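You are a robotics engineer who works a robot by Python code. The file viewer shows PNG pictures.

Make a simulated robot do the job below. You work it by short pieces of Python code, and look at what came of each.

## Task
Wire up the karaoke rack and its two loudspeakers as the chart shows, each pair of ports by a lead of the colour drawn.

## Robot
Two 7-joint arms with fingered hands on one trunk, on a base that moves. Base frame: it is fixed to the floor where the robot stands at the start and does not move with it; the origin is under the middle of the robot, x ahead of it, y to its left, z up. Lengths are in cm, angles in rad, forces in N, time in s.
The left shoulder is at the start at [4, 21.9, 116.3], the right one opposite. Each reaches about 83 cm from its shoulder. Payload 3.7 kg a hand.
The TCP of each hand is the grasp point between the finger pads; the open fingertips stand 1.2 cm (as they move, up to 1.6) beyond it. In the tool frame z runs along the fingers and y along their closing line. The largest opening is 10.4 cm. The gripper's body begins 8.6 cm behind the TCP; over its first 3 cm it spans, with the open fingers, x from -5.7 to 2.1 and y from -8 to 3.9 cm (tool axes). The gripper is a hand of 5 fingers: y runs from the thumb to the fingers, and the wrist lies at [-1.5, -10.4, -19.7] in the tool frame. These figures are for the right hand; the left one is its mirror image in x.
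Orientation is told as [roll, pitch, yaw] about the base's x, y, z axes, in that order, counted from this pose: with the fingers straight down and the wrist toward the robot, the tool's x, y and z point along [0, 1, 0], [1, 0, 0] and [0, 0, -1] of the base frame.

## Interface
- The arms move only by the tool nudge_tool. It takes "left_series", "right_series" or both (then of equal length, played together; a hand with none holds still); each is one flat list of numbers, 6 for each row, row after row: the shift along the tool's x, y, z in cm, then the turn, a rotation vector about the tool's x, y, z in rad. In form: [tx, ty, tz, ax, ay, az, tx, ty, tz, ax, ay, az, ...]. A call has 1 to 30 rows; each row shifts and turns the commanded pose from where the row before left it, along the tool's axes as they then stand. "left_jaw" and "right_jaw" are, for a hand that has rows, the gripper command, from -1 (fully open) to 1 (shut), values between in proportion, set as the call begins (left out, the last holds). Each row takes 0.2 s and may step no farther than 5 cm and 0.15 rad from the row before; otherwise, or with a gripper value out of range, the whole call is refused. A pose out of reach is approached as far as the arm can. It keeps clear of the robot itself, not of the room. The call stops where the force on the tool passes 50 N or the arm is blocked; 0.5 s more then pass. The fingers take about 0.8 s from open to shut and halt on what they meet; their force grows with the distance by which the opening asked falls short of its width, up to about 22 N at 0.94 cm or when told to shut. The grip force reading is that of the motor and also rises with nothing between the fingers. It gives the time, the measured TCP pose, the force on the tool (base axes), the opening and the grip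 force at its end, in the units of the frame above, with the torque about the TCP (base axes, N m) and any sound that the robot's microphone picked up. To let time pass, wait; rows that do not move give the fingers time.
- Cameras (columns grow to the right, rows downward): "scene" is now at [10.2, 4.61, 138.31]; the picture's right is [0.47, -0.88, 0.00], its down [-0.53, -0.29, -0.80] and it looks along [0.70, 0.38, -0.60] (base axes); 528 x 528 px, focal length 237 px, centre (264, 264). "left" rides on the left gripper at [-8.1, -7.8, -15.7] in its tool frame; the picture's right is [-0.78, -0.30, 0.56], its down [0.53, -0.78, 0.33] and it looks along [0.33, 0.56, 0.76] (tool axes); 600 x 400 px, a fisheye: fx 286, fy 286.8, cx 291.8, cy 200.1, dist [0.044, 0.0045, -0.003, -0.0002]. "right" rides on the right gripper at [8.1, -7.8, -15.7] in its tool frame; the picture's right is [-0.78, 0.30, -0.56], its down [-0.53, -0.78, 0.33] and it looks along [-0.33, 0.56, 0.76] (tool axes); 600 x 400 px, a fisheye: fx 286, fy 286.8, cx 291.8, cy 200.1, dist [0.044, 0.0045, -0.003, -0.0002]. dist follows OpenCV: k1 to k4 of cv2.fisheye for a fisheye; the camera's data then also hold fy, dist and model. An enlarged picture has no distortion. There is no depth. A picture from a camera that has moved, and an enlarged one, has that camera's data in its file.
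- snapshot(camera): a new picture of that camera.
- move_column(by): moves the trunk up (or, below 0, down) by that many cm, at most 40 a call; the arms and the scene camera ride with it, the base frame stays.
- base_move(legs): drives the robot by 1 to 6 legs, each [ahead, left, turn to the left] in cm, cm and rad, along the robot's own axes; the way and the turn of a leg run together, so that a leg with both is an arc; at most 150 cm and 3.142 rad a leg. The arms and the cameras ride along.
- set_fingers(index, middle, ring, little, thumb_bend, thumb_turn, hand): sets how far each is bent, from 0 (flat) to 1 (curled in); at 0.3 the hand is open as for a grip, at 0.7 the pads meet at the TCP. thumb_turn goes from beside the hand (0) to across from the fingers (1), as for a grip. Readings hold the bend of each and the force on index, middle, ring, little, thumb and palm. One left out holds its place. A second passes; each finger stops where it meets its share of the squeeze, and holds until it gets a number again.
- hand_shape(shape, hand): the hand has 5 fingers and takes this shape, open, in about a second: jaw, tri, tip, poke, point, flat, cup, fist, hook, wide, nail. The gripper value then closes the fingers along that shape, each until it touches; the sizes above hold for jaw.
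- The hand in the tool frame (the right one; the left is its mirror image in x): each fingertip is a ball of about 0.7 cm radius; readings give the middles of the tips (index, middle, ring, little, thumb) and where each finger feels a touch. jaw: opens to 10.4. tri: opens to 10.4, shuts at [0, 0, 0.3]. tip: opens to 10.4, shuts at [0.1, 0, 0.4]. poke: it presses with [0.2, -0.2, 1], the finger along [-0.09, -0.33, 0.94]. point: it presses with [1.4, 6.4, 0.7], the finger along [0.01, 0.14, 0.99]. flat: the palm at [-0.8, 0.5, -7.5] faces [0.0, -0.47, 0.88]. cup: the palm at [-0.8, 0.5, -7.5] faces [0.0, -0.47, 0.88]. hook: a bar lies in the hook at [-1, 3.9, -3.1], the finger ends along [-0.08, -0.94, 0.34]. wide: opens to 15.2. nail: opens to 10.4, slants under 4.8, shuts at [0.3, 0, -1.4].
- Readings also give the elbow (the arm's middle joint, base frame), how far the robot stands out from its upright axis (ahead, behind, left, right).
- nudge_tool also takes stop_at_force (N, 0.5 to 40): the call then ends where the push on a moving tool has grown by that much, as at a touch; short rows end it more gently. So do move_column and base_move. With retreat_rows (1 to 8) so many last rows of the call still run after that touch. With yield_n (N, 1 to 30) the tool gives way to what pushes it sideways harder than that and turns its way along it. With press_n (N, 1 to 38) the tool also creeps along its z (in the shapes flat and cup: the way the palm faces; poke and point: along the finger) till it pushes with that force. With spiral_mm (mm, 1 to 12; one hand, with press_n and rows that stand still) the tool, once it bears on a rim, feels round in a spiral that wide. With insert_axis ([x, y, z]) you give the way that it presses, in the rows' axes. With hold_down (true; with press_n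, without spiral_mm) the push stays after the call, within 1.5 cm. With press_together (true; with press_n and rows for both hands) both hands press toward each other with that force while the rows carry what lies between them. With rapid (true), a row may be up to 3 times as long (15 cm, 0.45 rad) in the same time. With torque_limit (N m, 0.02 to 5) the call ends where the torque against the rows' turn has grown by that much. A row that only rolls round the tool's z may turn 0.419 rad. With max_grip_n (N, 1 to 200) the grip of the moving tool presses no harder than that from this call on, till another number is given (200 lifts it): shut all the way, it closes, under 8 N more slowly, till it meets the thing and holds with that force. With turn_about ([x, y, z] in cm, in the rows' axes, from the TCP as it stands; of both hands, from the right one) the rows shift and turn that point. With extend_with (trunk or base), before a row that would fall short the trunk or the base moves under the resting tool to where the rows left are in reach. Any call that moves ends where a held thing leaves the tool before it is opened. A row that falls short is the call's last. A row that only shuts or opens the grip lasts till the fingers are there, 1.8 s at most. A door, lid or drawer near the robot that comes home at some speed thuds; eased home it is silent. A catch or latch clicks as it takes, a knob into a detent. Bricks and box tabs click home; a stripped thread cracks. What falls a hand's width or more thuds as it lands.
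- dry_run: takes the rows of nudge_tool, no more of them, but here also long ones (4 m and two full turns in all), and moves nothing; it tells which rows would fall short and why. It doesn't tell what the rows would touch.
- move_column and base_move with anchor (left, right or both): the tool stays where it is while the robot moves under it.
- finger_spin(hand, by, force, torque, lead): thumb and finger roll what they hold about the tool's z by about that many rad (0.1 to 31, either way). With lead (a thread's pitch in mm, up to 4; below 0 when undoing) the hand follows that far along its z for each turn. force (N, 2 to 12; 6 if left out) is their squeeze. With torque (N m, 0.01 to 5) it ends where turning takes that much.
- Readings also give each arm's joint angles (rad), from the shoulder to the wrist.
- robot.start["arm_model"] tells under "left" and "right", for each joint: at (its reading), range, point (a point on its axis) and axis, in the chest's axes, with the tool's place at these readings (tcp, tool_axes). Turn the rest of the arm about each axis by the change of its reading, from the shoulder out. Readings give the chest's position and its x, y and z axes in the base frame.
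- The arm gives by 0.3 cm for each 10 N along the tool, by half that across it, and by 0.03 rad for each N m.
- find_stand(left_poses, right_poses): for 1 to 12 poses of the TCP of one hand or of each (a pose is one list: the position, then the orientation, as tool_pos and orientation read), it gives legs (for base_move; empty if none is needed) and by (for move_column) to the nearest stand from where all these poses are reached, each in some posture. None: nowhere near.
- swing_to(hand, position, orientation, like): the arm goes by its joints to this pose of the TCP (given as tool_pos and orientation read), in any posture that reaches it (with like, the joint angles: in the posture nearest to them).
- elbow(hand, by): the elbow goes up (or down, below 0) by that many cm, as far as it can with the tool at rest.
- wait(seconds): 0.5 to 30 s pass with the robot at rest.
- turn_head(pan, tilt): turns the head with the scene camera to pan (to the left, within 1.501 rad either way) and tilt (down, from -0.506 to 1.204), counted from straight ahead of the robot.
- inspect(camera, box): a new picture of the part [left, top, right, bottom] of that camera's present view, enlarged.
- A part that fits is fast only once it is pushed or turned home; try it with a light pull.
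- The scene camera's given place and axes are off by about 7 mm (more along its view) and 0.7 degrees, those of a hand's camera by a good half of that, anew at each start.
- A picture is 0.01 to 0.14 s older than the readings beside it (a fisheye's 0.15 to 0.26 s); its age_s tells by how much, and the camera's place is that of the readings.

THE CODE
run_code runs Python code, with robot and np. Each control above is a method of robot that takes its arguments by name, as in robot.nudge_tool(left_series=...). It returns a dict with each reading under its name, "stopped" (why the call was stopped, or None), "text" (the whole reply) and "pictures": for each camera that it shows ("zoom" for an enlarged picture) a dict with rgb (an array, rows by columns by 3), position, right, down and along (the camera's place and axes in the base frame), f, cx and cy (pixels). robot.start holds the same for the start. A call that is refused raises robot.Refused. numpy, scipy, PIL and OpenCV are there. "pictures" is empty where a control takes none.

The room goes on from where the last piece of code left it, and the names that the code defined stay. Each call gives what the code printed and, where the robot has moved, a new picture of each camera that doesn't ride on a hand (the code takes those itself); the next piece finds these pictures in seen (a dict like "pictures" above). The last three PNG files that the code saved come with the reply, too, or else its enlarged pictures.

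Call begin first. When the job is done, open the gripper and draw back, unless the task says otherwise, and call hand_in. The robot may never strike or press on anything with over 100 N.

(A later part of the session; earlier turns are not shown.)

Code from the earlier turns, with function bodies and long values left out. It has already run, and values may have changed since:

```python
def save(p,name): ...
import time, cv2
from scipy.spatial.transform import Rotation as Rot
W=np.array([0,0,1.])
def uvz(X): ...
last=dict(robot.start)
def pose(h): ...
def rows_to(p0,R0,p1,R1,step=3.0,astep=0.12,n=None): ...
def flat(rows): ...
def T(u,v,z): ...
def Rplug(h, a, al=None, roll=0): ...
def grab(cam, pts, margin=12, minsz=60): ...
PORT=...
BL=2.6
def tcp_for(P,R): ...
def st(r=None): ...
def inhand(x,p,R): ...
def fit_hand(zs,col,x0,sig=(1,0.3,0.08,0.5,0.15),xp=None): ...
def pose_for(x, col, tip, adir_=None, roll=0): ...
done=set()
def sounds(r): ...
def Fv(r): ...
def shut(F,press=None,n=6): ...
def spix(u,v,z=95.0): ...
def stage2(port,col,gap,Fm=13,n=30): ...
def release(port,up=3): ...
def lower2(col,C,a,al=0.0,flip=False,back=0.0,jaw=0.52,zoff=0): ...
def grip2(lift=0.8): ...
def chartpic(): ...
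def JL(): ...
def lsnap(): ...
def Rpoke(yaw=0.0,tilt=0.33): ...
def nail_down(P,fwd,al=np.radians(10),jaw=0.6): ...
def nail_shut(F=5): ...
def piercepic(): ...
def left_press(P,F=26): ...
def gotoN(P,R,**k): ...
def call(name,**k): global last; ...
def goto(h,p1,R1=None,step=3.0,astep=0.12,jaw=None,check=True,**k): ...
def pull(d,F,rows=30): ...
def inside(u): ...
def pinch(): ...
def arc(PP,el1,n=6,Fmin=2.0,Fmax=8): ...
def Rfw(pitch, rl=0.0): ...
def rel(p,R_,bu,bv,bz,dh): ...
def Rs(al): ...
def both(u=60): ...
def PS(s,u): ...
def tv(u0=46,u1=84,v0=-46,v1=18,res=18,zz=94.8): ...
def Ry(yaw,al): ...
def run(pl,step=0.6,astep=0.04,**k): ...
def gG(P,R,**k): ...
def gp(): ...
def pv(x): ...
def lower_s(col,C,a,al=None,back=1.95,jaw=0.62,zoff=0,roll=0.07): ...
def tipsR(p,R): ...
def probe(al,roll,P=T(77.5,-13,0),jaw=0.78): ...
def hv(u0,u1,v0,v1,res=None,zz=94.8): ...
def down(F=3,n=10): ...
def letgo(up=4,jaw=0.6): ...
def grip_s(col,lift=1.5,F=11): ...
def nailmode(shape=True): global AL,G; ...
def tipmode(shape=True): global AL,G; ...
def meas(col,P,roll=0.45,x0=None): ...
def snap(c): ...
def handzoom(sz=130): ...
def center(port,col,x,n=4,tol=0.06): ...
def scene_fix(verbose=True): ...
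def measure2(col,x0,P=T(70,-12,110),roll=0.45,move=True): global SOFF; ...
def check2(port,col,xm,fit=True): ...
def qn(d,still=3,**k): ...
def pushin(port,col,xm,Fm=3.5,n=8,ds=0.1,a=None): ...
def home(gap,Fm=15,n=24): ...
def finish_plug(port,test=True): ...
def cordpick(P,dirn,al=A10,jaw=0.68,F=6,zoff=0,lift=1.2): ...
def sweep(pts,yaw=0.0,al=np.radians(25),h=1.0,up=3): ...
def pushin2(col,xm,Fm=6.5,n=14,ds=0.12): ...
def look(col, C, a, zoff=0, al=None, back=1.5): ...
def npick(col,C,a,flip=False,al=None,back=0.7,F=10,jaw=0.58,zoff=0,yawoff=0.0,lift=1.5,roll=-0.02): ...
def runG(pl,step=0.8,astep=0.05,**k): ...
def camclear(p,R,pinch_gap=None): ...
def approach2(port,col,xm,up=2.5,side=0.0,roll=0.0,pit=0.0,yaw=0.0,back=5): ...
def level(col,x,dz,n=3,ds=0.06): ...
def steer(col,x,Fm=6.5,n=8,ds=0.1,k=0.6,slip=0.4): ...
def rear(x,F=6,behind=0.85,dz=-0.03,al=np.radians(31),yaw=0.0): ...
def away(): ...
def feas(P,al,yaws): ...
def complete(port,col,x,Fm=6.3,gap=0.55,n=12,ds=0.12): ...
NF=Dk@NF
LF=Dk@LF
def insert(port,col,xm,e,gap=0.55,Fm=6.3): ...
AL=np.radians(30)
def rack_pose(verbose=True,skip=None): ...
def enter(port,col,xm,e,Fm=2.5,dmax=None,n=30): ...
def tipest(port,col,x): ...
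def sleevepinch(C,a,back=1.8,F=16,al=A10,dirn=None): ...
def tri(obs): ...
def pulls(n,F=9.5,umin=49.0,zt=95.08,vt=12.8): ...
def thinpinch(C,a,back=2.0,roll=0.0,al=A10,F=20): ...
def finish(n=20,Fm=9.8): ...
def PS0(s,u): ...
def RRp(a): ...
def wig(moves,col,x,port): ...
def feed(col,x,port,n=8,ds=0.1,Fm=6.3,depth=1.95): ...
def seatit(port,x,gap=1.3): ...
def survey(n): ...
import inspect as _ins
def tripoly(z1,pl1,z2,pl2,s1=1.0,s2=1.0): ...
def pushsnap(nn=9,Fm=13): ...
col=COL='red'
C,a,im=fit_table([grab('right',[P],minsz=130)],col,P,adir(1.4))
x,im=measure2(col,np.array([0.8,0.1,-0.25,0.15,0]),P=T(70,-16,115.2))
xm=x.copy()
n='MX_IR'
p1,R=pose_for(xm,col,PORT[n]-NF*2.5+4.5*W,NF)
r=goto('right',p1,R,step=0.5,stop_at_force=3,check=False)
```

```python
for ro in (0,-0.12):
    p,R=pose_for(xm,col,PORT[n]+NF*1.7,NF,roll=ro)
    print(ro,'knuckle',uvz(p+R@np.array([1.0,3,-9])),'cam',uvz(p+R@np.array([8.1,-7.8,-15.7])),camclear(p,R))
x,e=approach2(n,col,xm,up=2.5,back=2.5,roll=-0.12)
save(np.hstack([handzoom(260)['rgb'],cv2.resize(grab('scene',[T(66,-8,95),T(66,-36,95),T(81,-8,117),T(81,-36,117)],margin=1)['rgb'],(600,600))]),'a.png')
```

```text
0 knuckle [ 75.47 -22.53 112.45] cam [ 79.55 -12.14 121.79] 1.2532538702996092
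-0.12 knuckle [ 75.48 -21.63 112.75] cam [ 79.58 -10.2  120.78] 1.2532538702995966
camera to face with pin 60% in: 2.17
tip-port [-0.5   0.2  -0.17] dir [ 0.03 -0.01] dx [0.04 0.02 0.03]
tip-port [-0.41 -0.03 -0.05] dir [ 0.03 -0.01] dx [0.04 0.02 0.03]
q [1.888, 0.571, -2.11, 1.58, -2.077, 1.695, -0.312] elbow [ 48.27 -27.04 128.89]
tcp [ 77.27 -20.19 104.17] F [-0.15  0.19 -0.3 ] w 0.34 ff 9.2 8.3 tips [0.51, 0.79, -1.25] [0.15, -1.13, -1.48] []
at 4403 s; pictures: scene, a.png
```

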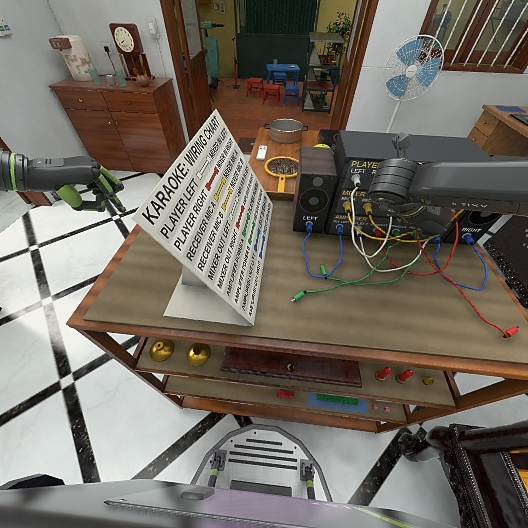

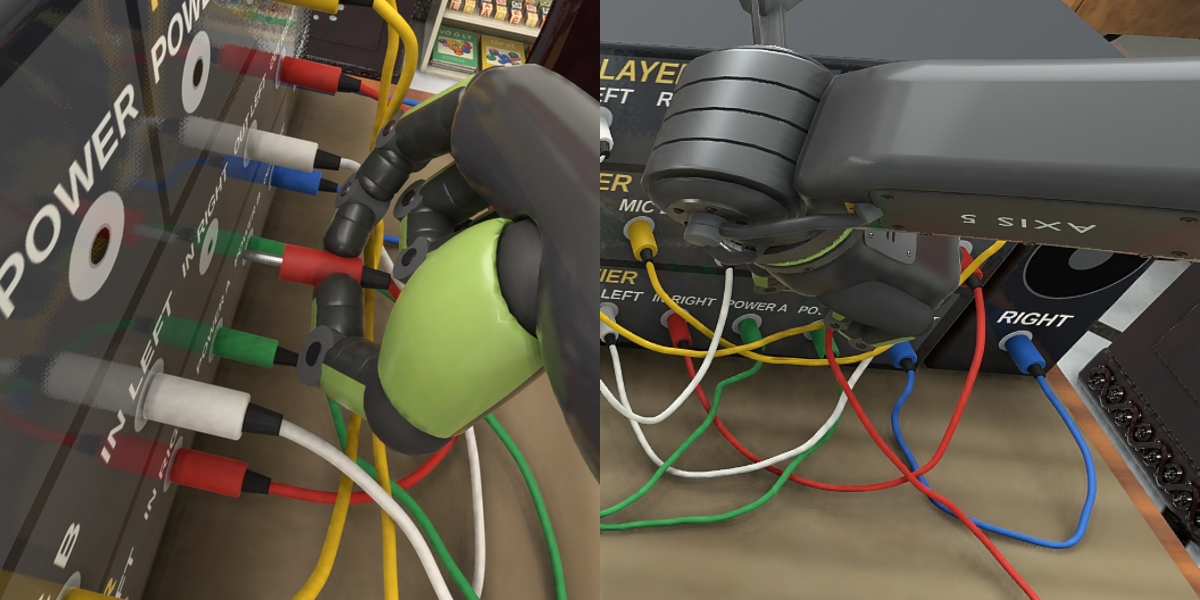

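```python
x,e=enter(n,col,xm,e,Fm=2.2)
xf,im0=fit_hand([handzoom(115)],col,x,sig=(0.5,0.3,0.03,0.4,0.1))
save(np.hstack([im0,handzoom(260)['rgb']]),'a.png')
```

```text
F [-0.36  0.12 -0.14] w 0.34 9.2 [] tip-port [-0.19  0.06 -0.  ] dir [ 0.03 -0.01] dx [0.04 0.02 0.03]
F [-0.01 -0.24  0.18] w 0.34 9.2 [] tip-port [-0.21  0.07  0.06] dir [ 0.03 -0.01] dx [0.04 0.02 0.03]
F [-0.38  0.36  0.38] w 0.34 9.2 [] tip-port [-0.09  0.14 -0.18] dir [ 0.04 -0.01] dx [0.04 0.02 0.04]
F [ 0.04  0.45 -0.15] w 0.34 9.3 [] tip-port [ 0.02 -0.14  0.09] dir [ 0.03 -0.01] dx [0.04 0.02 0.03]
F [-0.71  0.01 -0.13] w 0.34 9.1 [] tip-port [ 0.15 -0.04 -0.05] dir [ 0.04 -0.01] dx [0.04 0.02 0.04]
F [-0.34 -0.12  0.14] w 0.34 9.1 [] tip-port [0.16 0.12 0.02] dir [ 0.03 -0.01] dx [0.04 0.02 0.04]
F [-0.63  0.13  0.03] w 0.34 9.0 [] tip-port [0.38 0.16 0.03] dir [ 0.04 -0.01] dx [0.04 0.03 0.04]
F [-0.48  0.09  0.37] w 0.34 9.2 [] tip-port [ 0.4   0.02 -0.01] dir [ 0.04 -0.01] dx [0.04 0.02 0.04]
F [-0.76 -0.15 -0.5 ] w 0.34 8.6 [] tip-port [ 0.54 -0.03  0.02] dir [ 0.04 -0.01] dx [0.04 0.03 0.04]
F [-0.7  -0.05 -0.13] w 0.34 8.5 [] tip-port [ 0.7  -0.11 -0.06] dir [ 0.03 -0.01] dx [0.05 0.04 0.03]
F [-1.82 -0.21 -0.2 ] w 0.34 8.6 [] tip-port [ 0.78 -0.07 -0.1 ] dir [ 0.02 -0.01] dx [0.04 0.03 0.02]
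F [-1.72  0.   -0.1 ] w 0.27 12.1 [] tip-port [ 0.89 -0.11 -0.04] dir [ 0.06 -0.01] dx [0.03 0.05 0.06]
F [-1.79  0.57 -0.23] w 0.15 10.9 [] tip-port [ 0.99 -0.06 -0.  ] dir [-0.01 -0.  ] dx [-0.11  0.2  -0.01]
F [-1.78  0.02 -0.27] w 0.09 10.2 [] tip-port [ 0.94 -0.03  0.17] dir [-0.09  0.  ] dx [-0.33  0.25 -0.09]
F [-2.38  0.08  0.4 ] w 0.07 20.2 [] tip-port [ 0.95 -0.09  0.06] dir [-0.11  0.01] dx [-0.36  0.21 -0.11]
in hand [0.321, 0.333, -0.327, -0.012, -0.036, 0.0, -0.0]
at 4419 s; pictures: scene, a.png
```

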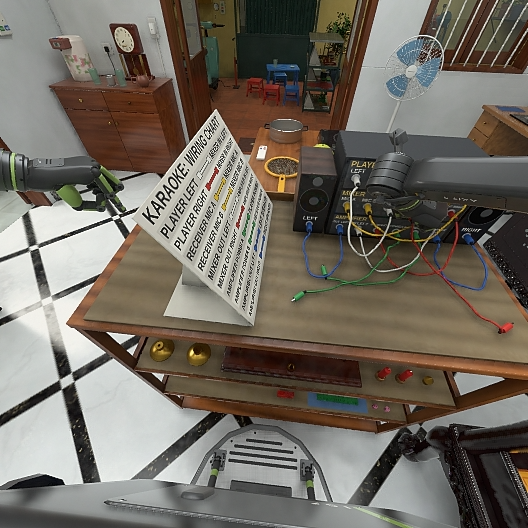

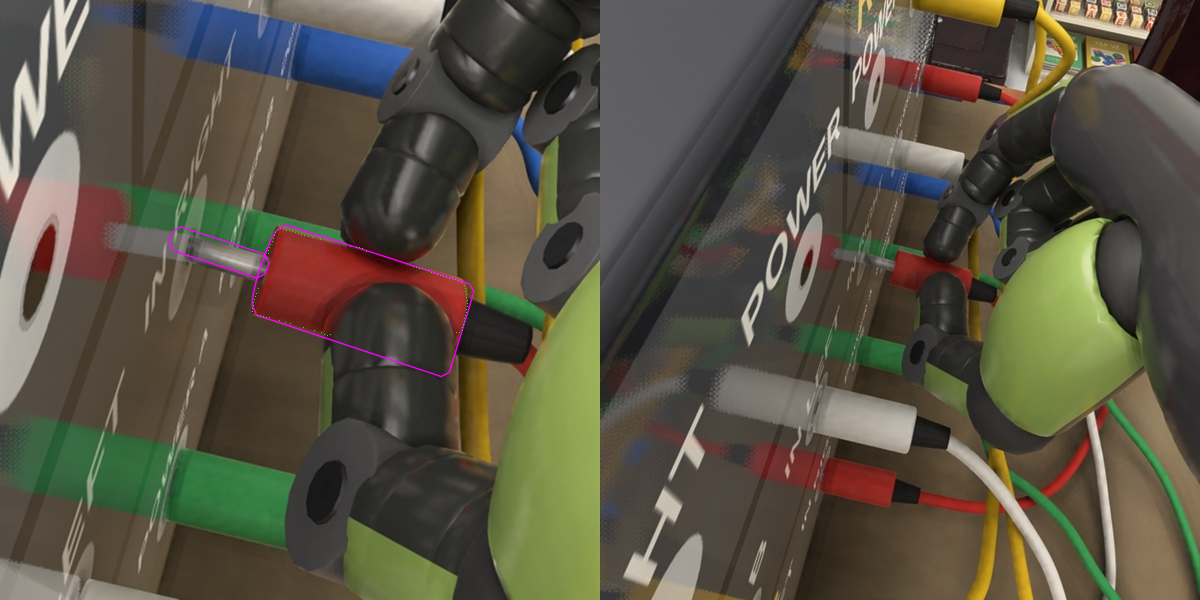

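```python
st();print(last.get('right_touch'))
x=xf.copy()
x,im=wig([[0.1,0.03,-0.03]],col,x,n);st();print(last.get('right_touch'))
if last['right_finger forces'][0]>5 and not last['stopped']:
    x,im=wig([[0.1,0.03,-0.03]],col,x,n);st();print(last.get('right_touch'))
save(im,'a.png')
```

```text
tcp [ 79.02 -20.15 104.28] F [-2.38  0.11  0.4 ] w 0.07 ff 20.2 21.1 tips [0.3, 0.86, -1.1] [0.08, -1.14, -1.52] []
[[-0.06, 0.43, -0.56], None, None, None, [-0.19, -0.79, -0.78]]
[0.1, 0.03, -0.03] F [-2.94  0.51  0.02] tip [ 0.93 -0.02 -0.09] dir [-0.13 -0.03] x [ 0.32  0.34 -0.33 -0.01 -0.04] 19.3 []
tcp [ 79.03 -20.03 104.25] F [-2.93  0.54  0.02] w 0.08 ff 19.3 19.2 tips [0.4, 0.82, -1.12] [0.08, -1.14, -1.52] []
[[-0.17, 0.45, -0.58], None, None, None, [-0.29, -0.83, -0.85]]
[0.1, 0.03, -0.03] F [-5.88 -0.18  0.64] tip [ 0.77 -0.17 -0.22] dir [-0.11 -0.03] x [ 0.3   0.36 -0.33  0.   -0.04] 19.0 []
tcp [ 78.87 -20.22 104.13] F [-5.89 -0.11  0.64] w 0.08 ff 19.0 18.8 tips [0.4, 0.82, -1.12] [0.08, -1.14, -1.52] []
[[0.02, 0.41, -0.61], None, None, None, [-0.12, -0.78, -0.77]]
at 4422 s; pictures: scene, a.png
```

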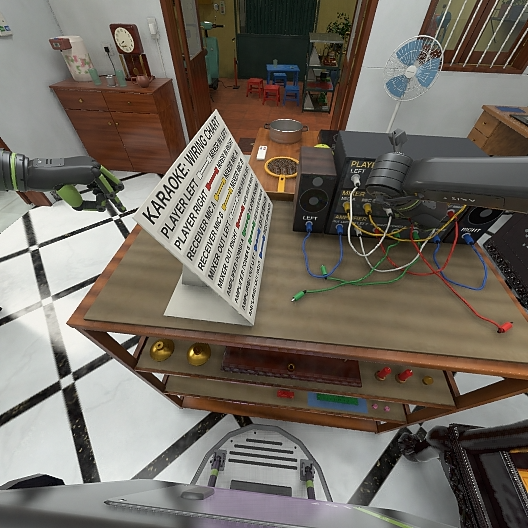

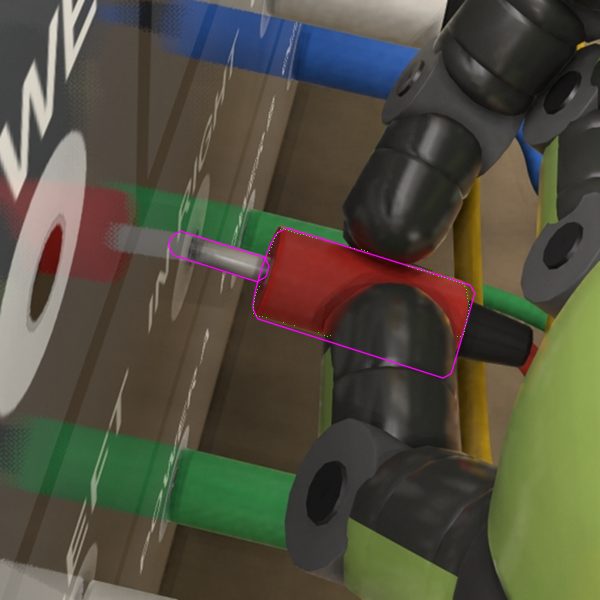

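```python
x,im=wig([[-0.08,-0.12,0],[0.0,-0.12,0],[0.03,-0.06,0]],col,x,n);st();print(last.get('right_touch'));save(im,'a.png')
```

```text
[-0.08, -0.12, 0] F [-4.26  0.46  1.13] tip [ 0.98 -0.16 -0.15] dir [-0.1  -0.02] x [ 0.3   0.37 -0.33  0.01 -0.02] 18.7 []
[0.0, -0.12, 0] F [-3.98  1.22  1.21] tip [ 0.88 -0.07 -0.18] dir [-0.06 -0.02] x [ 0.29  0.37 -0.34  0.05 -0.02] 18.5 []
[0.03, -0.06, 0] F [-4.04  1.47  1.02] tip [ 0.88 -0.14 -0.19] dir [-0.07 -0.01] x [ 0.29  0.36 -0.34  0.04 -0.02] 18.6 []
tcp [ 78.99 -20.3  104.11] F [-4.03  1.52  1.02] w 0.08 ff 18.6 20.7 tips [0.4, 0.82, -1.12] [-0.01, -1.22, -1.49] []
[[0.04, 0.39, -0.58], None, None, None, [-0.21, -0.71, -0.85]]
at 4425 s; pictures: scene, a.png
```

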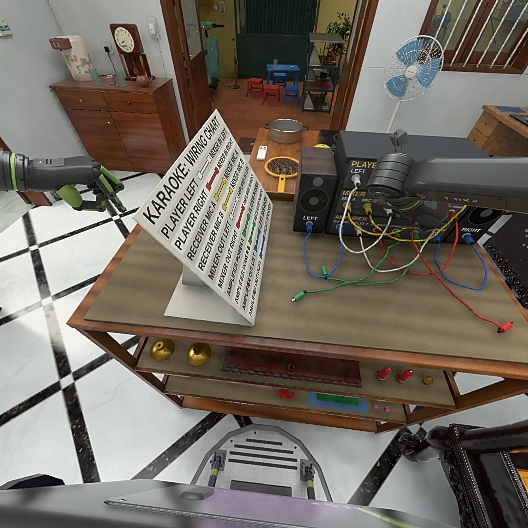

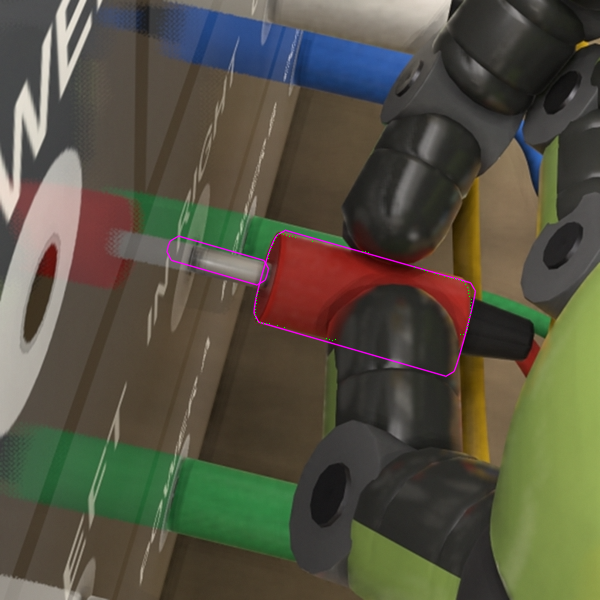

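```python
def turn_at(P,rv,d=(0,0,0)):
    p,R=pose('right');D=Rot.from_rotvec(rv).as_matrix();p1=P+D@(p-P)+d[0]*NF+d[1]*LF+d[2]*W
    return call('nudge_tool',right_series=flat(rows_to(p,R,p1,D@R,0.3,0.03)+[[0]*6]*3))
r=turn_at(gp(),0.06*W,(-0.05,0,0.08));print(Fv(r))
x,im=wig([[0,0,0]],col,x,n)
x,im=feed(col,x,n,n=4,ds=0.08,Fm=5.5,depth=1.3);st();save(im,'a.png')
```

```text
[-3.92 -0.16  0.33]
[0, 0, 0] F [-3.96 -0.38  0.1 ] tip [ 0.95 -0.15 -0.06] dir [-0.04 -0.01] x [ 0.3   0.33 -0.35  0.01 -0.01] 18.9 []
[np.float64(0.08), np.float64(-0.02), np.float64(0.01)] F [-5.54 -0.55 -0.07] tip [ 0.95 -0.13 -0.07] dir [-0.03 -0.02] x [ 0.3   0.34 -0.35  0.03 -0.02] 18.7 []
[np.float64(0.0), np.float64(-0.03), np.float64(-0.0)] F [-5.56 -0.38  0.4 ] tip [ 0.96 -0.13 -0.06] dir [-0.03 -0.01] x [ 0.3   0.35 -0.35  0.03 -0.01] 18.8 []
[np.float64(0.0), np.float64(-0.02), np.float64(0.02)] F [-5.77 -0.33 -0.19] tip [ 0.96 -0.09 -0.07] dir [-0.02 -0.01] x [ 0.3   0.35 -0.35  0.04 -0.01] 18.8 []
[np.float64(0.0), np.float64(-0.02), np.float64(-0.01)] F [-6.27  0.19  0.24] tip [ 0.91 -0.22 -0.05] dir [-0.01 -0.01] x [ 0.29  0.34 -0.36  0.05 -0.01] 18.4 []
tcp [ 79.05 -20.53 104.26] F [-6.26  0.26  0.24] w 0.09 ff 18.4 20.1 tips [0.4, 0.82, -1.12] [0.03, -1.12, -1.51] []
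at 4433 s; pictures: scene, a.png
```

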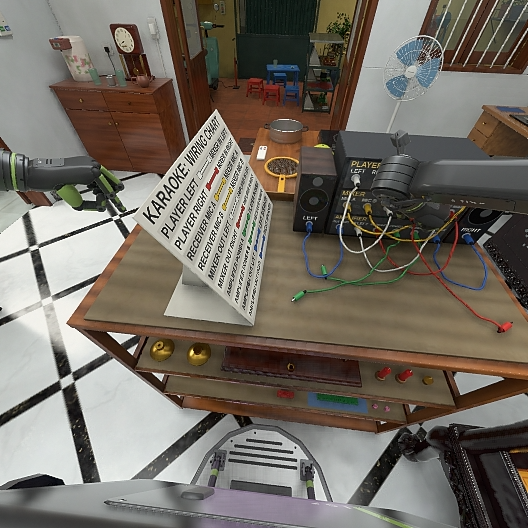

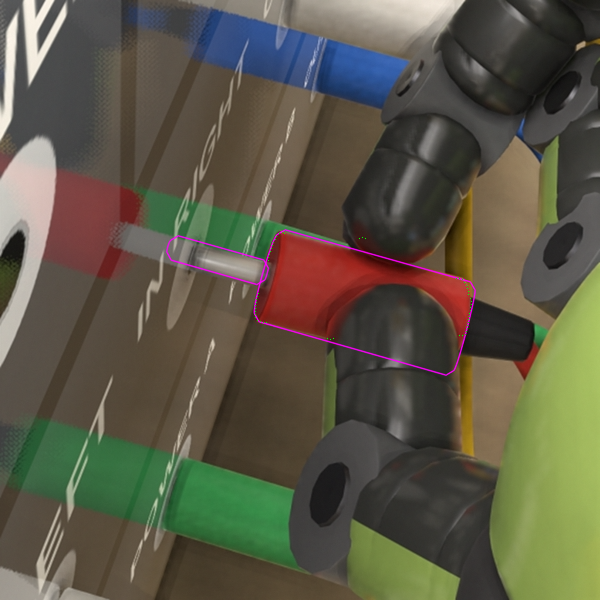

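```python
x,im=wig([[-0.05,0.06,0.12],[0,0.06,0.12],[0,0.05,0.12]],col,x,n);st();print(last.get('right_touch'));save(im,'a.png')
```

```text
[-0.05, 0.06, 0.12] F [-4.47  0.31 -0.83] tip [ 0.94 -0.08 -0.1 ] dir [ 0.02 -0.02] x [ 0.29  0.36 -0.36  0.07 -0.01] 18.4 []
[0, 0.06, 0.12] F [-4.16 -0.4  -1.11] tip [ 0.87  0.01 -0.09] dir [ 0.01 -0.07] x [ 0.28  0.34 -0.38  0.07 -0.06] 18.6 []
[0, 0.05, 0.12] F [-4.79 -0.93 -0.72] tip [ 0.85 -0.03  0.06] dir [ 0.03 -0.1 ] x [ 0.24  0.36 -0.4   0.09 -0.09] 17.9 []
tcp [ 79.04 -20.45 104.64] F [-4.8  -0.88 -0.72] w 0.08 ff 17.9 18.1 tips [0.4, 0.82, -1.12] [0.03, -1.12, -1.51] []
[[0.03, 0.4, -0.46], None, None, None, [-0.28, -0.68, -0.84]]
at 4435 s; pictures: scene, a.png
```

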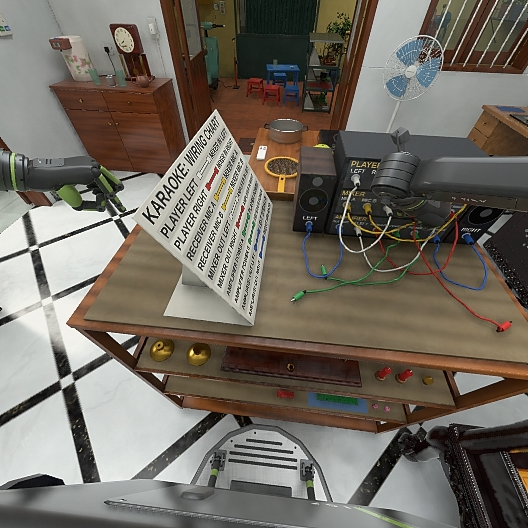

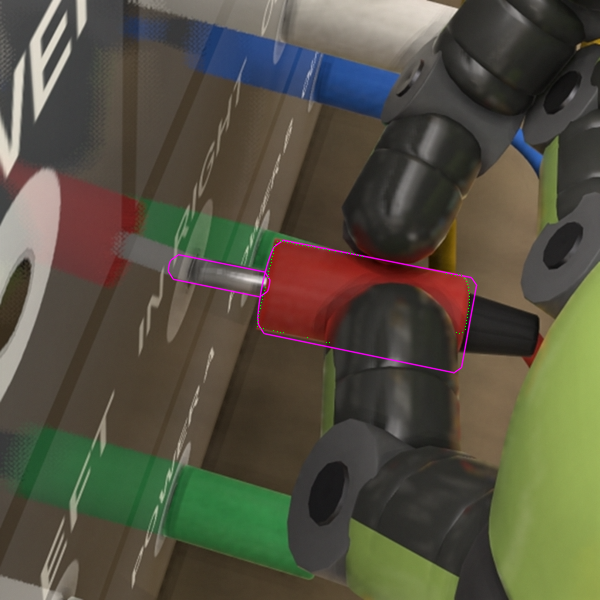

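```python
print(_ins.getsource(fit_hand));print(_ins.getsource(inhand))
for k in range(3):
    xx,im=fit_hand([handzoom(115)],col,x,sig=(0.5,0.5,0.8,0.4,0.3))
    p,R=pose('right');C,a=inhand(xx,p,R);d=C-PORT[n];print('C-port',np.round([d@NF,d@LF,d[2]],2),'dir',np.round([a@LF,a[2]],2),tipest(n,col,xx))
save(im,'a.png')
```

```text
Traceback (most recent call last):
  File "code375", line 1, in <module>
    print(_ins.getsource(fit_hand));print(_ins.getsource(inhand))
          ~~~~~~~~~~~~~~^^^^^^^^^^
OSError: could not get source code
at 4435 s; pictures: none, as the robot has not moved
```

```python
for k in range(3):
    xx,im=fit_hand([handzoom(115)],col,x,sig=(0.5,0.5,0.8,0.4,0.3))
    p,R=pose('right');C,a=inhand(xx,p,R);d=C-PORT[n];print('C-port',np.round([d@NF,d@LF,d[2]],2),'dir',np.round([a@LF,a[2]],2),tipest(n,col,xx))
save(im,'a.png')
```

```text
in hand [0.325, 0.113, -0.877, 0.145, 0.047, 0.0, 0.0]
C-port [-1.67 -0.4  -0.14] dir [0.09 0.03] [ 0.91 -0.15 -0.06]
in hand [0.322, 0.093, -0.927, 0.141, 0.031, 0.0, -0.0]
C-port [-1.68 -0.42 -0.19] dir [0.09 0.02] [ 0.91 -0.19 -0.14]
in hand [0.321, 0.1, -0.919, 0.139, 0.03, 0.0, -0.0]
C-port [-1.68 -0.42 -0.18] dir [0.09 0.02] [ 0.91 -0.19 -0.14]
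at 4435 s; pictures: a.png
```

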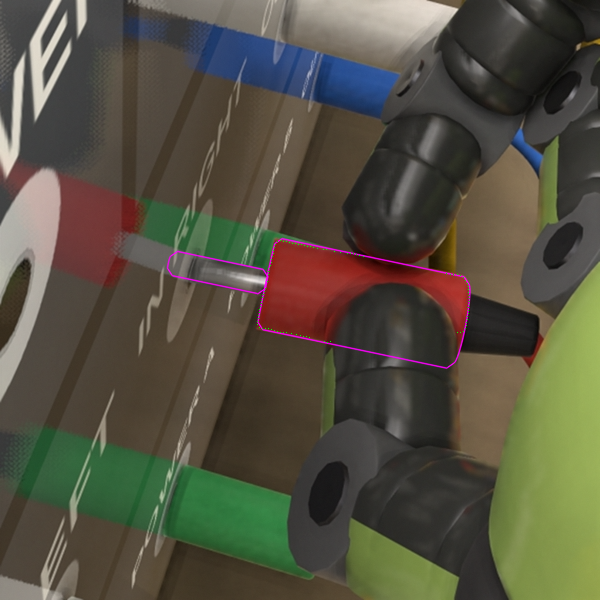

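```python
x=xx.copy();p,R=pose('right');C,a=inhand(x,p,R);tip=C+a*(BL/2+1.1)
r=turn_at(tip,-0.09*W,(0,0.0,0));print(Fv(r),camclear(*pose('right')))
x,im=wig([[0,0,0]],col,x,n)
x,im=feed(col,x,n,n=3,ds=0.08,Fm=6,depth=1.3);st();save(im,'a.png')
```

```text
[-2.33 -0.06 -0.56] 1.2089226735985603
[0, 0, 0] F [-2.24  0.02  0.12] tip [ 0.96  0.   -0.15] dir [-0.04  0.02] x [ 0.3   0.17 -0.92  0.1   0.03] 9.9 []
STOPPED nudge_tool stopped in row 4 (right hand): the held thing left the tool; the commanded pose is now the measured one
[np.float64(0.08), np.float64(0.0), np.float64(0.01)] F [-1.96 -0.24  0.26] tip [ 1.18 -0.08 -0.09] dir [-0.03  0.  ] x [ 0.23  0.07 -0.93  0.11  0.01] 0.1 ['stopped in row 4 (right hand): the held thing left the tool; the commanded pose is now the measured one']
tcp [ 79.36 -20.01 104.74] F [-1.96 -0.21  0.26] w 0.0 ff 0.1 0.0 tips [0.46, 0.2, -1.51] [0.12, -0.74, -1.6] []
at 4440 s; pictures: scene, a.png
```

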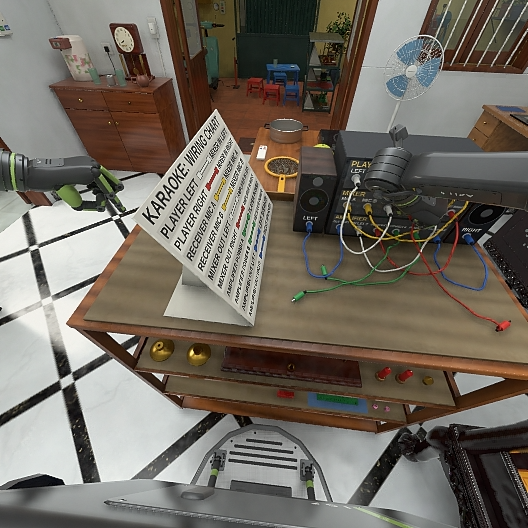

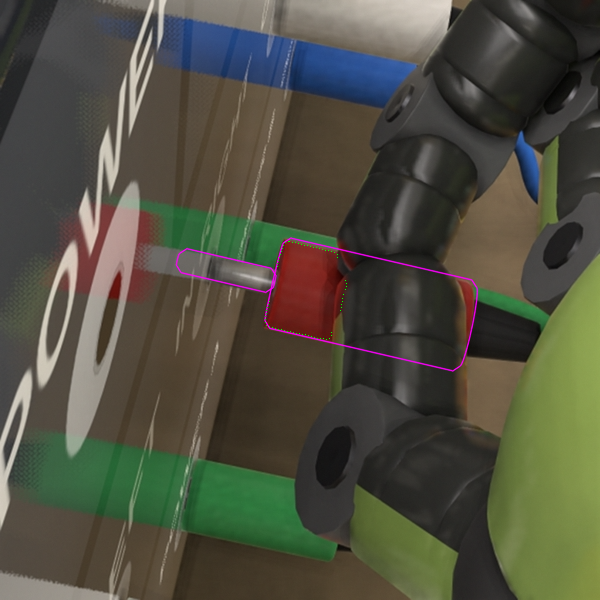

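```python
r=call('wait',seconds=0.5);st(r);print(r.get('right_touch'),r['right_finger forces'])
save(np.hstack([handzoom(115)['rgb'],handzoom(260)['rgb']]),'a.png')
```

```text
tcp [ 79.27 -19.95 104.7 ] F [-0.14  0.19  0.95] w 0.0 ff 0.1 0.0 tips [0.46, 0.2, -1.51] [0.08, -0.7, -1.57] []
None [0.1, 0.1, 0.0, 0.1, 0.0, 0.1]
at 4441 s; pictures: scene, a.png
```

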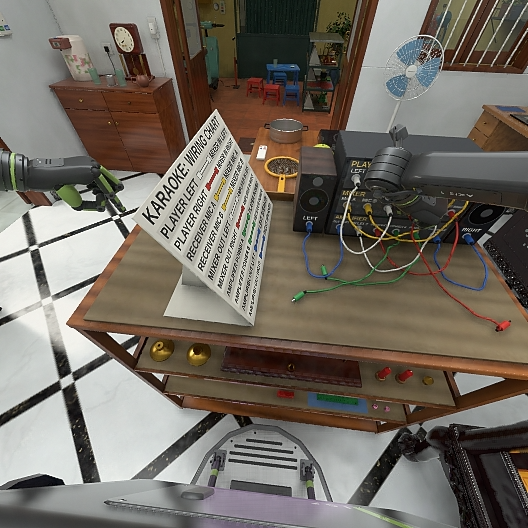

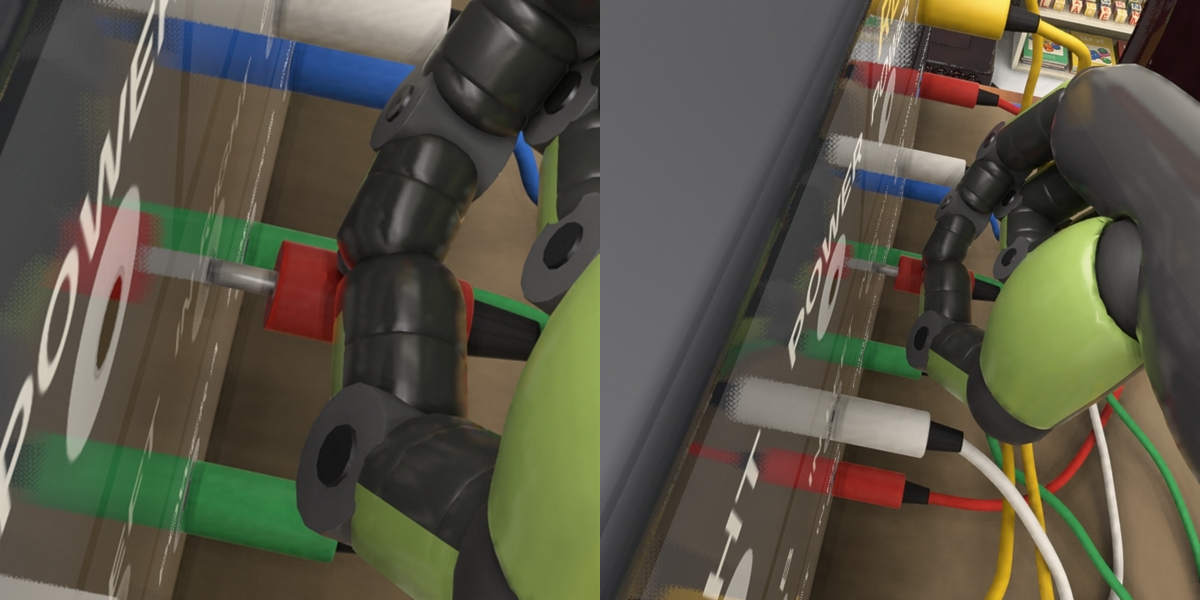

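```python
call('nudge_tool',right_series=[0]*24,right_jaw=0.58)
xx,im0=fit_hand([handzoom(115)],col,x,sig=(0.5,0.5,0.3,0.4,0.1))
p,R=pose('right');C,a=inhand(xx,p,R);d=C-PORT[n];print('C-port',np.round([d@NF,d@LF,d[2]],2),'dir',np.round([a@LF,a[2]],2))
Cc=PORT[n]+NF*(d@NF)+0.5*(d-NF*(d@NF))
P=Cc-NF*(BL/2+0.85)-0.03*W-0.03*LF;R1=Rplug('right',NF,np.radians(31),roll=-0.05)
r=call('nudge_tool',right_series=flat(rows_to(p,R,tcp_for(P,R1),R1,0.3,0.03)+[[0]*6]*3));st(r)
save(np.hstack([im0,handzoom(115)['rgb']]),'a.png')
```

```text
in hand [0.228, 0.009, -1.244, 0.162, 0.084, 0.0, -0.0]
C-port [-1.55 -0.25 -0.44] dir [0.03 0.07]
tcp [ 77.2  -20.04 103.47] F [0.39 0.19 0.81] w 2.23 ff 0.1 0.1 tips [0.27, 1.77, -1.38] [0.17, -1.88, -1.58] []
at 4445 s; pictures: scene, a.png
```

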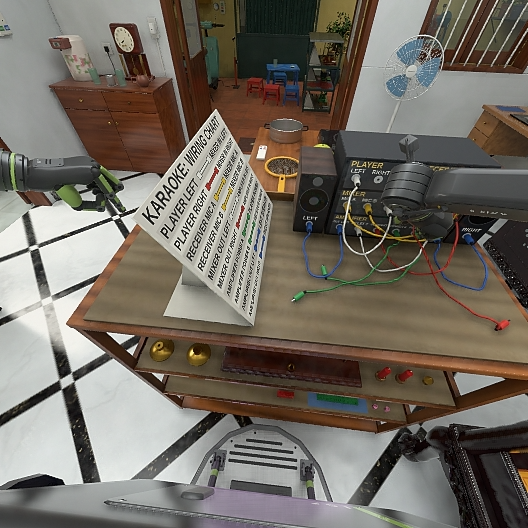

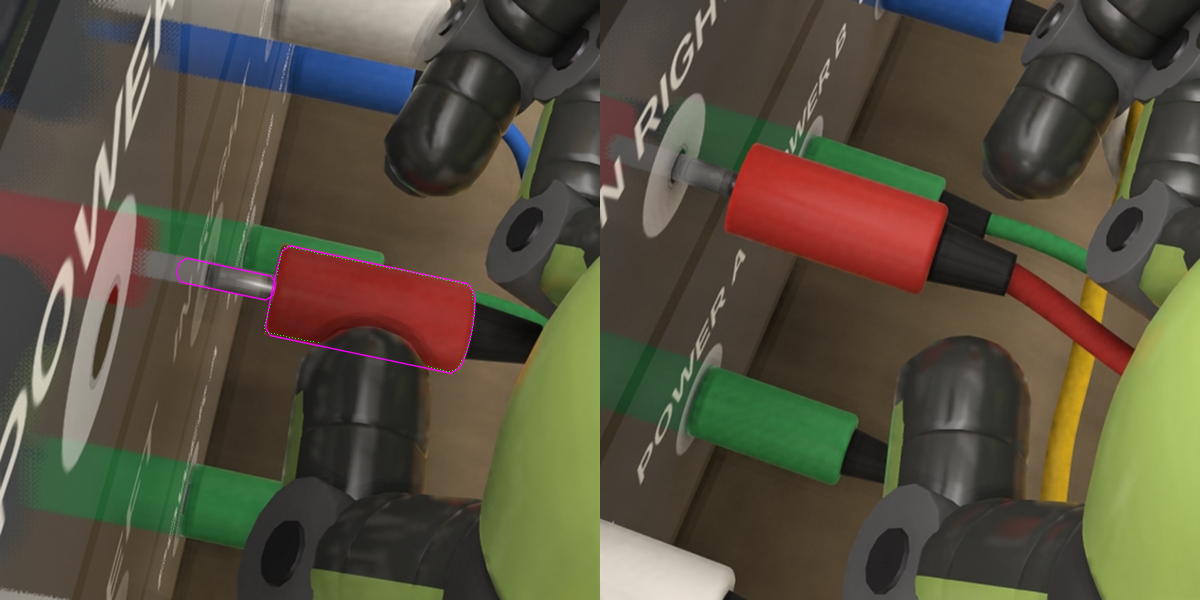

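```python
res=[]
for k in range(2):
    xx,im0=fit_hand([handzoom(115)],col,np.array([2.1,0,0.2,0,0]),sig=(0.5,0.5,0.5,0.4,0.05))
    p,R=pose('right');C,a=inhand(xx,p,R);d=C-PORT[n];print('C-port',np.round([d@NF,d@LF,d[2]],2),'dir',np.round([a@LF,a[2]],2),'sleeve-G',np.round([(C-a*2.15-gp())@w for w in (NF,LF,W)],2))
print(np.round(rack_pose()[0]-p,2))
save(im0,'a.png')
```

```text
in hand [2.152, -0.034, 0.006, 0.01, 0.002, 0.0, -0.0]
C-port [-1.61 -0.06 -0.31] dir [0.01 0.01] sleeve-G [ 0.   -0.06  0.01]
in hand [2.152, -0.032, 0.008, 0.01, 0.003, 0.0, -0.0]
C-port [-1.61 -0.06 -0.31] dir [0.01 0.02] sleeve-G [ 0.   -0.05  0.  ]
rings [] shift [0. 0. 0.] rot [0.0, 0.0, 0.0] res None
[0. 0. 0.]
at 4445 s; pictures: a.png
```

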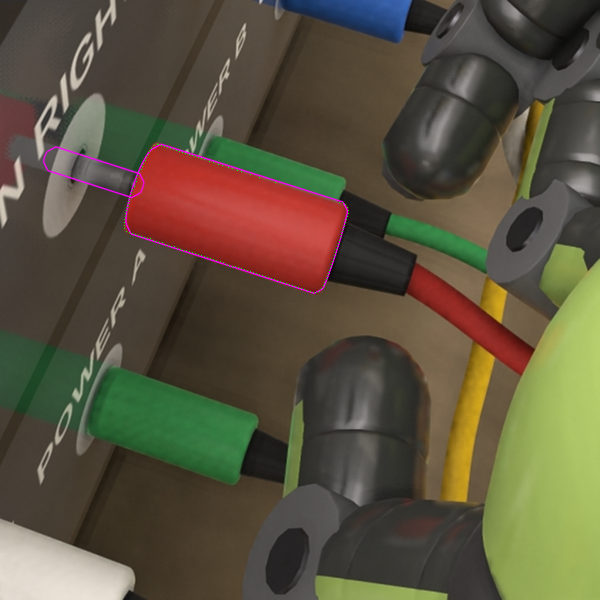

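```python
r=shut(6);st(r);print(r.get('right_touch'));z0=handzoom(115);ok=False
if r['right_finger forces'][0]>0.8:
    r=qn([0,0,0.1]);print(Fv(r))
    ok=home(0.85,Fm=13)
save(np.hstack([z0['rgb'],handzoom(115)['rgb']]),'a.png');print(ok)
```

```text
tcp [ 77.19 -20.07 103.48] F [-0.12 -0.09  0.18] w 0.03 ff 4.9 4.4 tips [0.44, 0.48, -1.32] [0.23, -1.12, -1.51] []
[[0.35, -0.05, -1.31], None, None, None, [0.29, -0.59, -1.37]]
[-0.74 -0.22 -0.02]
0.44 F [-2.48 -0.27 -0.08] w 0.04 5.2 4.8 []
0.52 F [-2.86 -0.65  0.21] w 0.04 5.3 4.9 []
0.52 F [-4.01 -0.18 -0.06] w 0.08 5.8 5.2 []
0.56 F [-5.44 -0.38 -0.07] w 0.09 6.6 5.4 []
0.67 F [-6.8  -0.1  -0.14] w 0.09 8.2 5.4 []
0.74 F [-9.64 -1.15  0.05] w 0.12 10.5 5.6 []
0.76 F [-12.12  -0.37  -0.12] w 0.14 12.8 5.8 []
1.13 F [-9.72 -0.17  0.24] w 0.14 10.7 6.2 ['heard: snap']
True
at 4455 s; pictures: scene, a.png
```

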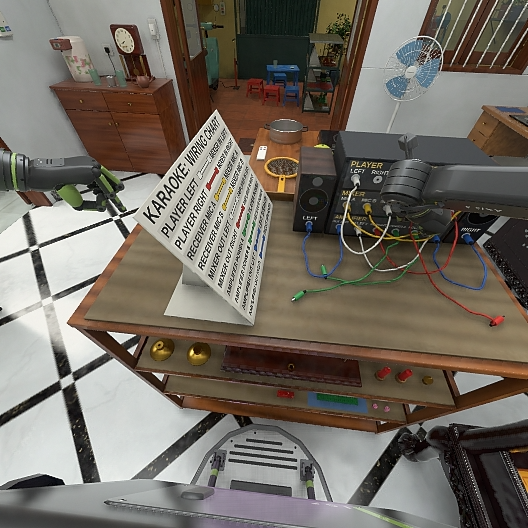

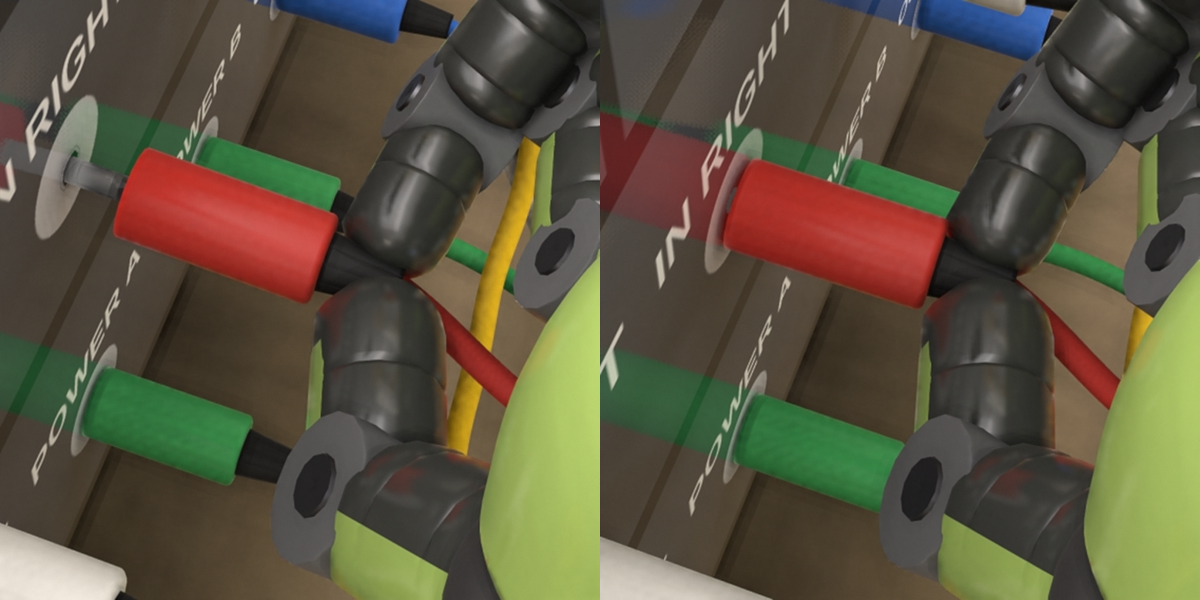

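```python
def finish2(port):
    snd=[]
    for i in range(4):
        r=qn([0.1,0,0]);F=Fv(r);snd+=sounds(r);print('home',F,sounds(r))
        if F[0]<-11.5 or r['stopped']: break
    r=qn([max(-0.8,Fv(r)[0]*0.045),0,0]);snd+=sounds(r)
    for i in range(6):
        r=qn([-0.1,0,0]);F=Fv(r);snd+=sounds(r)
        if F[0]>1.8 or sounds(r): break
    print('pull',F,sounds(r))
    for i in range(8):
        r=qn([0.12,0,0]);F=Fv(r);snd+=sounds(r)
        if F[0]<-5 or r['stopped']: break
    print('press',F,snd)
    if snd: return None
    r=qn([-0.2,0,0]);snd+=sounds(r);r=call('nudge_tool',right_series=[0]*24,right_jaw=0.58);snd+=sounds(r)
    z=handzoom(130);r=qn([-1.0,0,3],still=0);snd+=sounds(r);print(snd);done.add(port);return z
z=finish2(n)
if z is not None:
    r=qn([-3,1,3]);print(sounds(r),Fv(r));away();save(tv(),'t.png')
    save(np.hstack([z['rgb'],cv2.resize(grab('scene',[T(66,4,95),T(66,-32,95),T(81,4,117),T(81,-32,117)],margin=1)['rgb'],(600,600))]),'a.png')
```

```text
home [-11.53  -0.35   0.01] []
pull [ 3.46 -0.27  0.65] []
press [-5.11 -0.01  0.95] []
[]
[] [ 0.66  0.2  -0.38]
at 4475 s; pictures: scene, t.png, a.png
```

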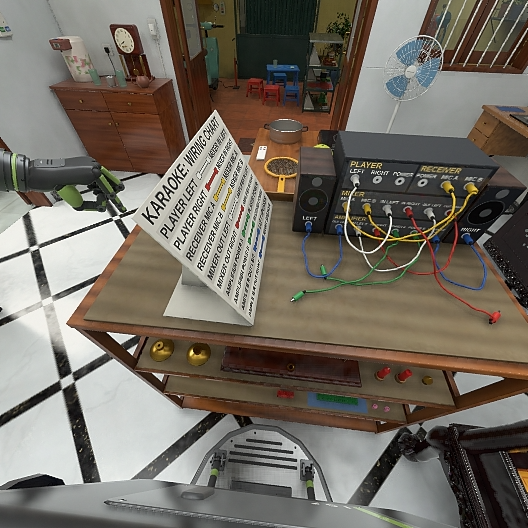

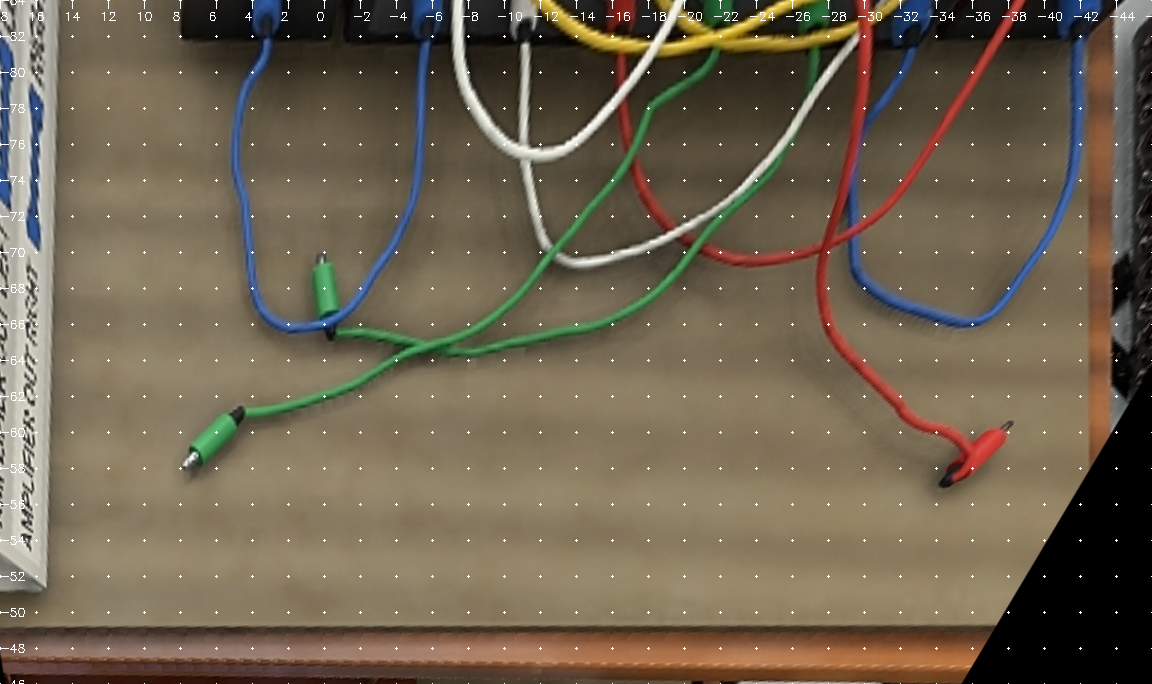

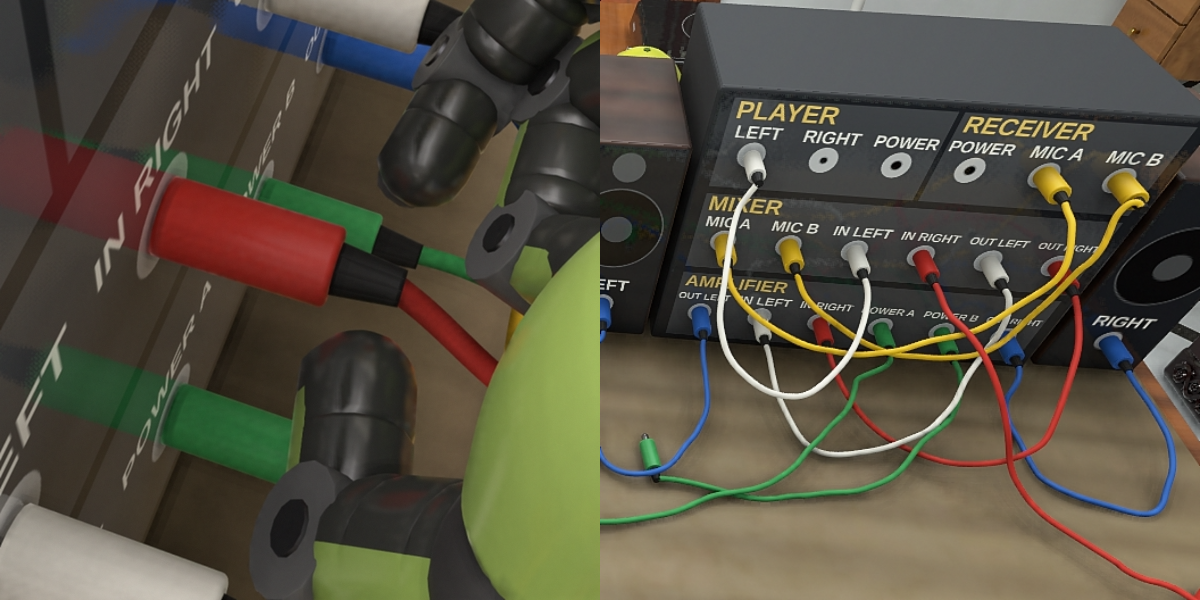

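```python
runG([(T(58,-33,112),Ry(0,0.5)),(T(58,-34.5,104),Ry(-0.85,AL))],step=1.5,astep=0.1);call('wait',seconds=0.5)
P=T(59,-36.5,95);z=grab('right',[P],minsz=130);zs=grab('scene',[P],minsz=50)
save(np.hstack([z['rgb'],cv2.resize(zs['rgb'],(600,600))]),'a.png');save(hv(54,66,-42,-28),'h.png')
```

```text
[ 57.78 -32.62 112.29] [-0.   -0.41  1.  ] 0.0 []
[ 57.99 -34.56 103.71] [ 0.51 -0.03  0.4 ] 0.0 []
at 4481 s; pictures: scene, a.png, h.png
```

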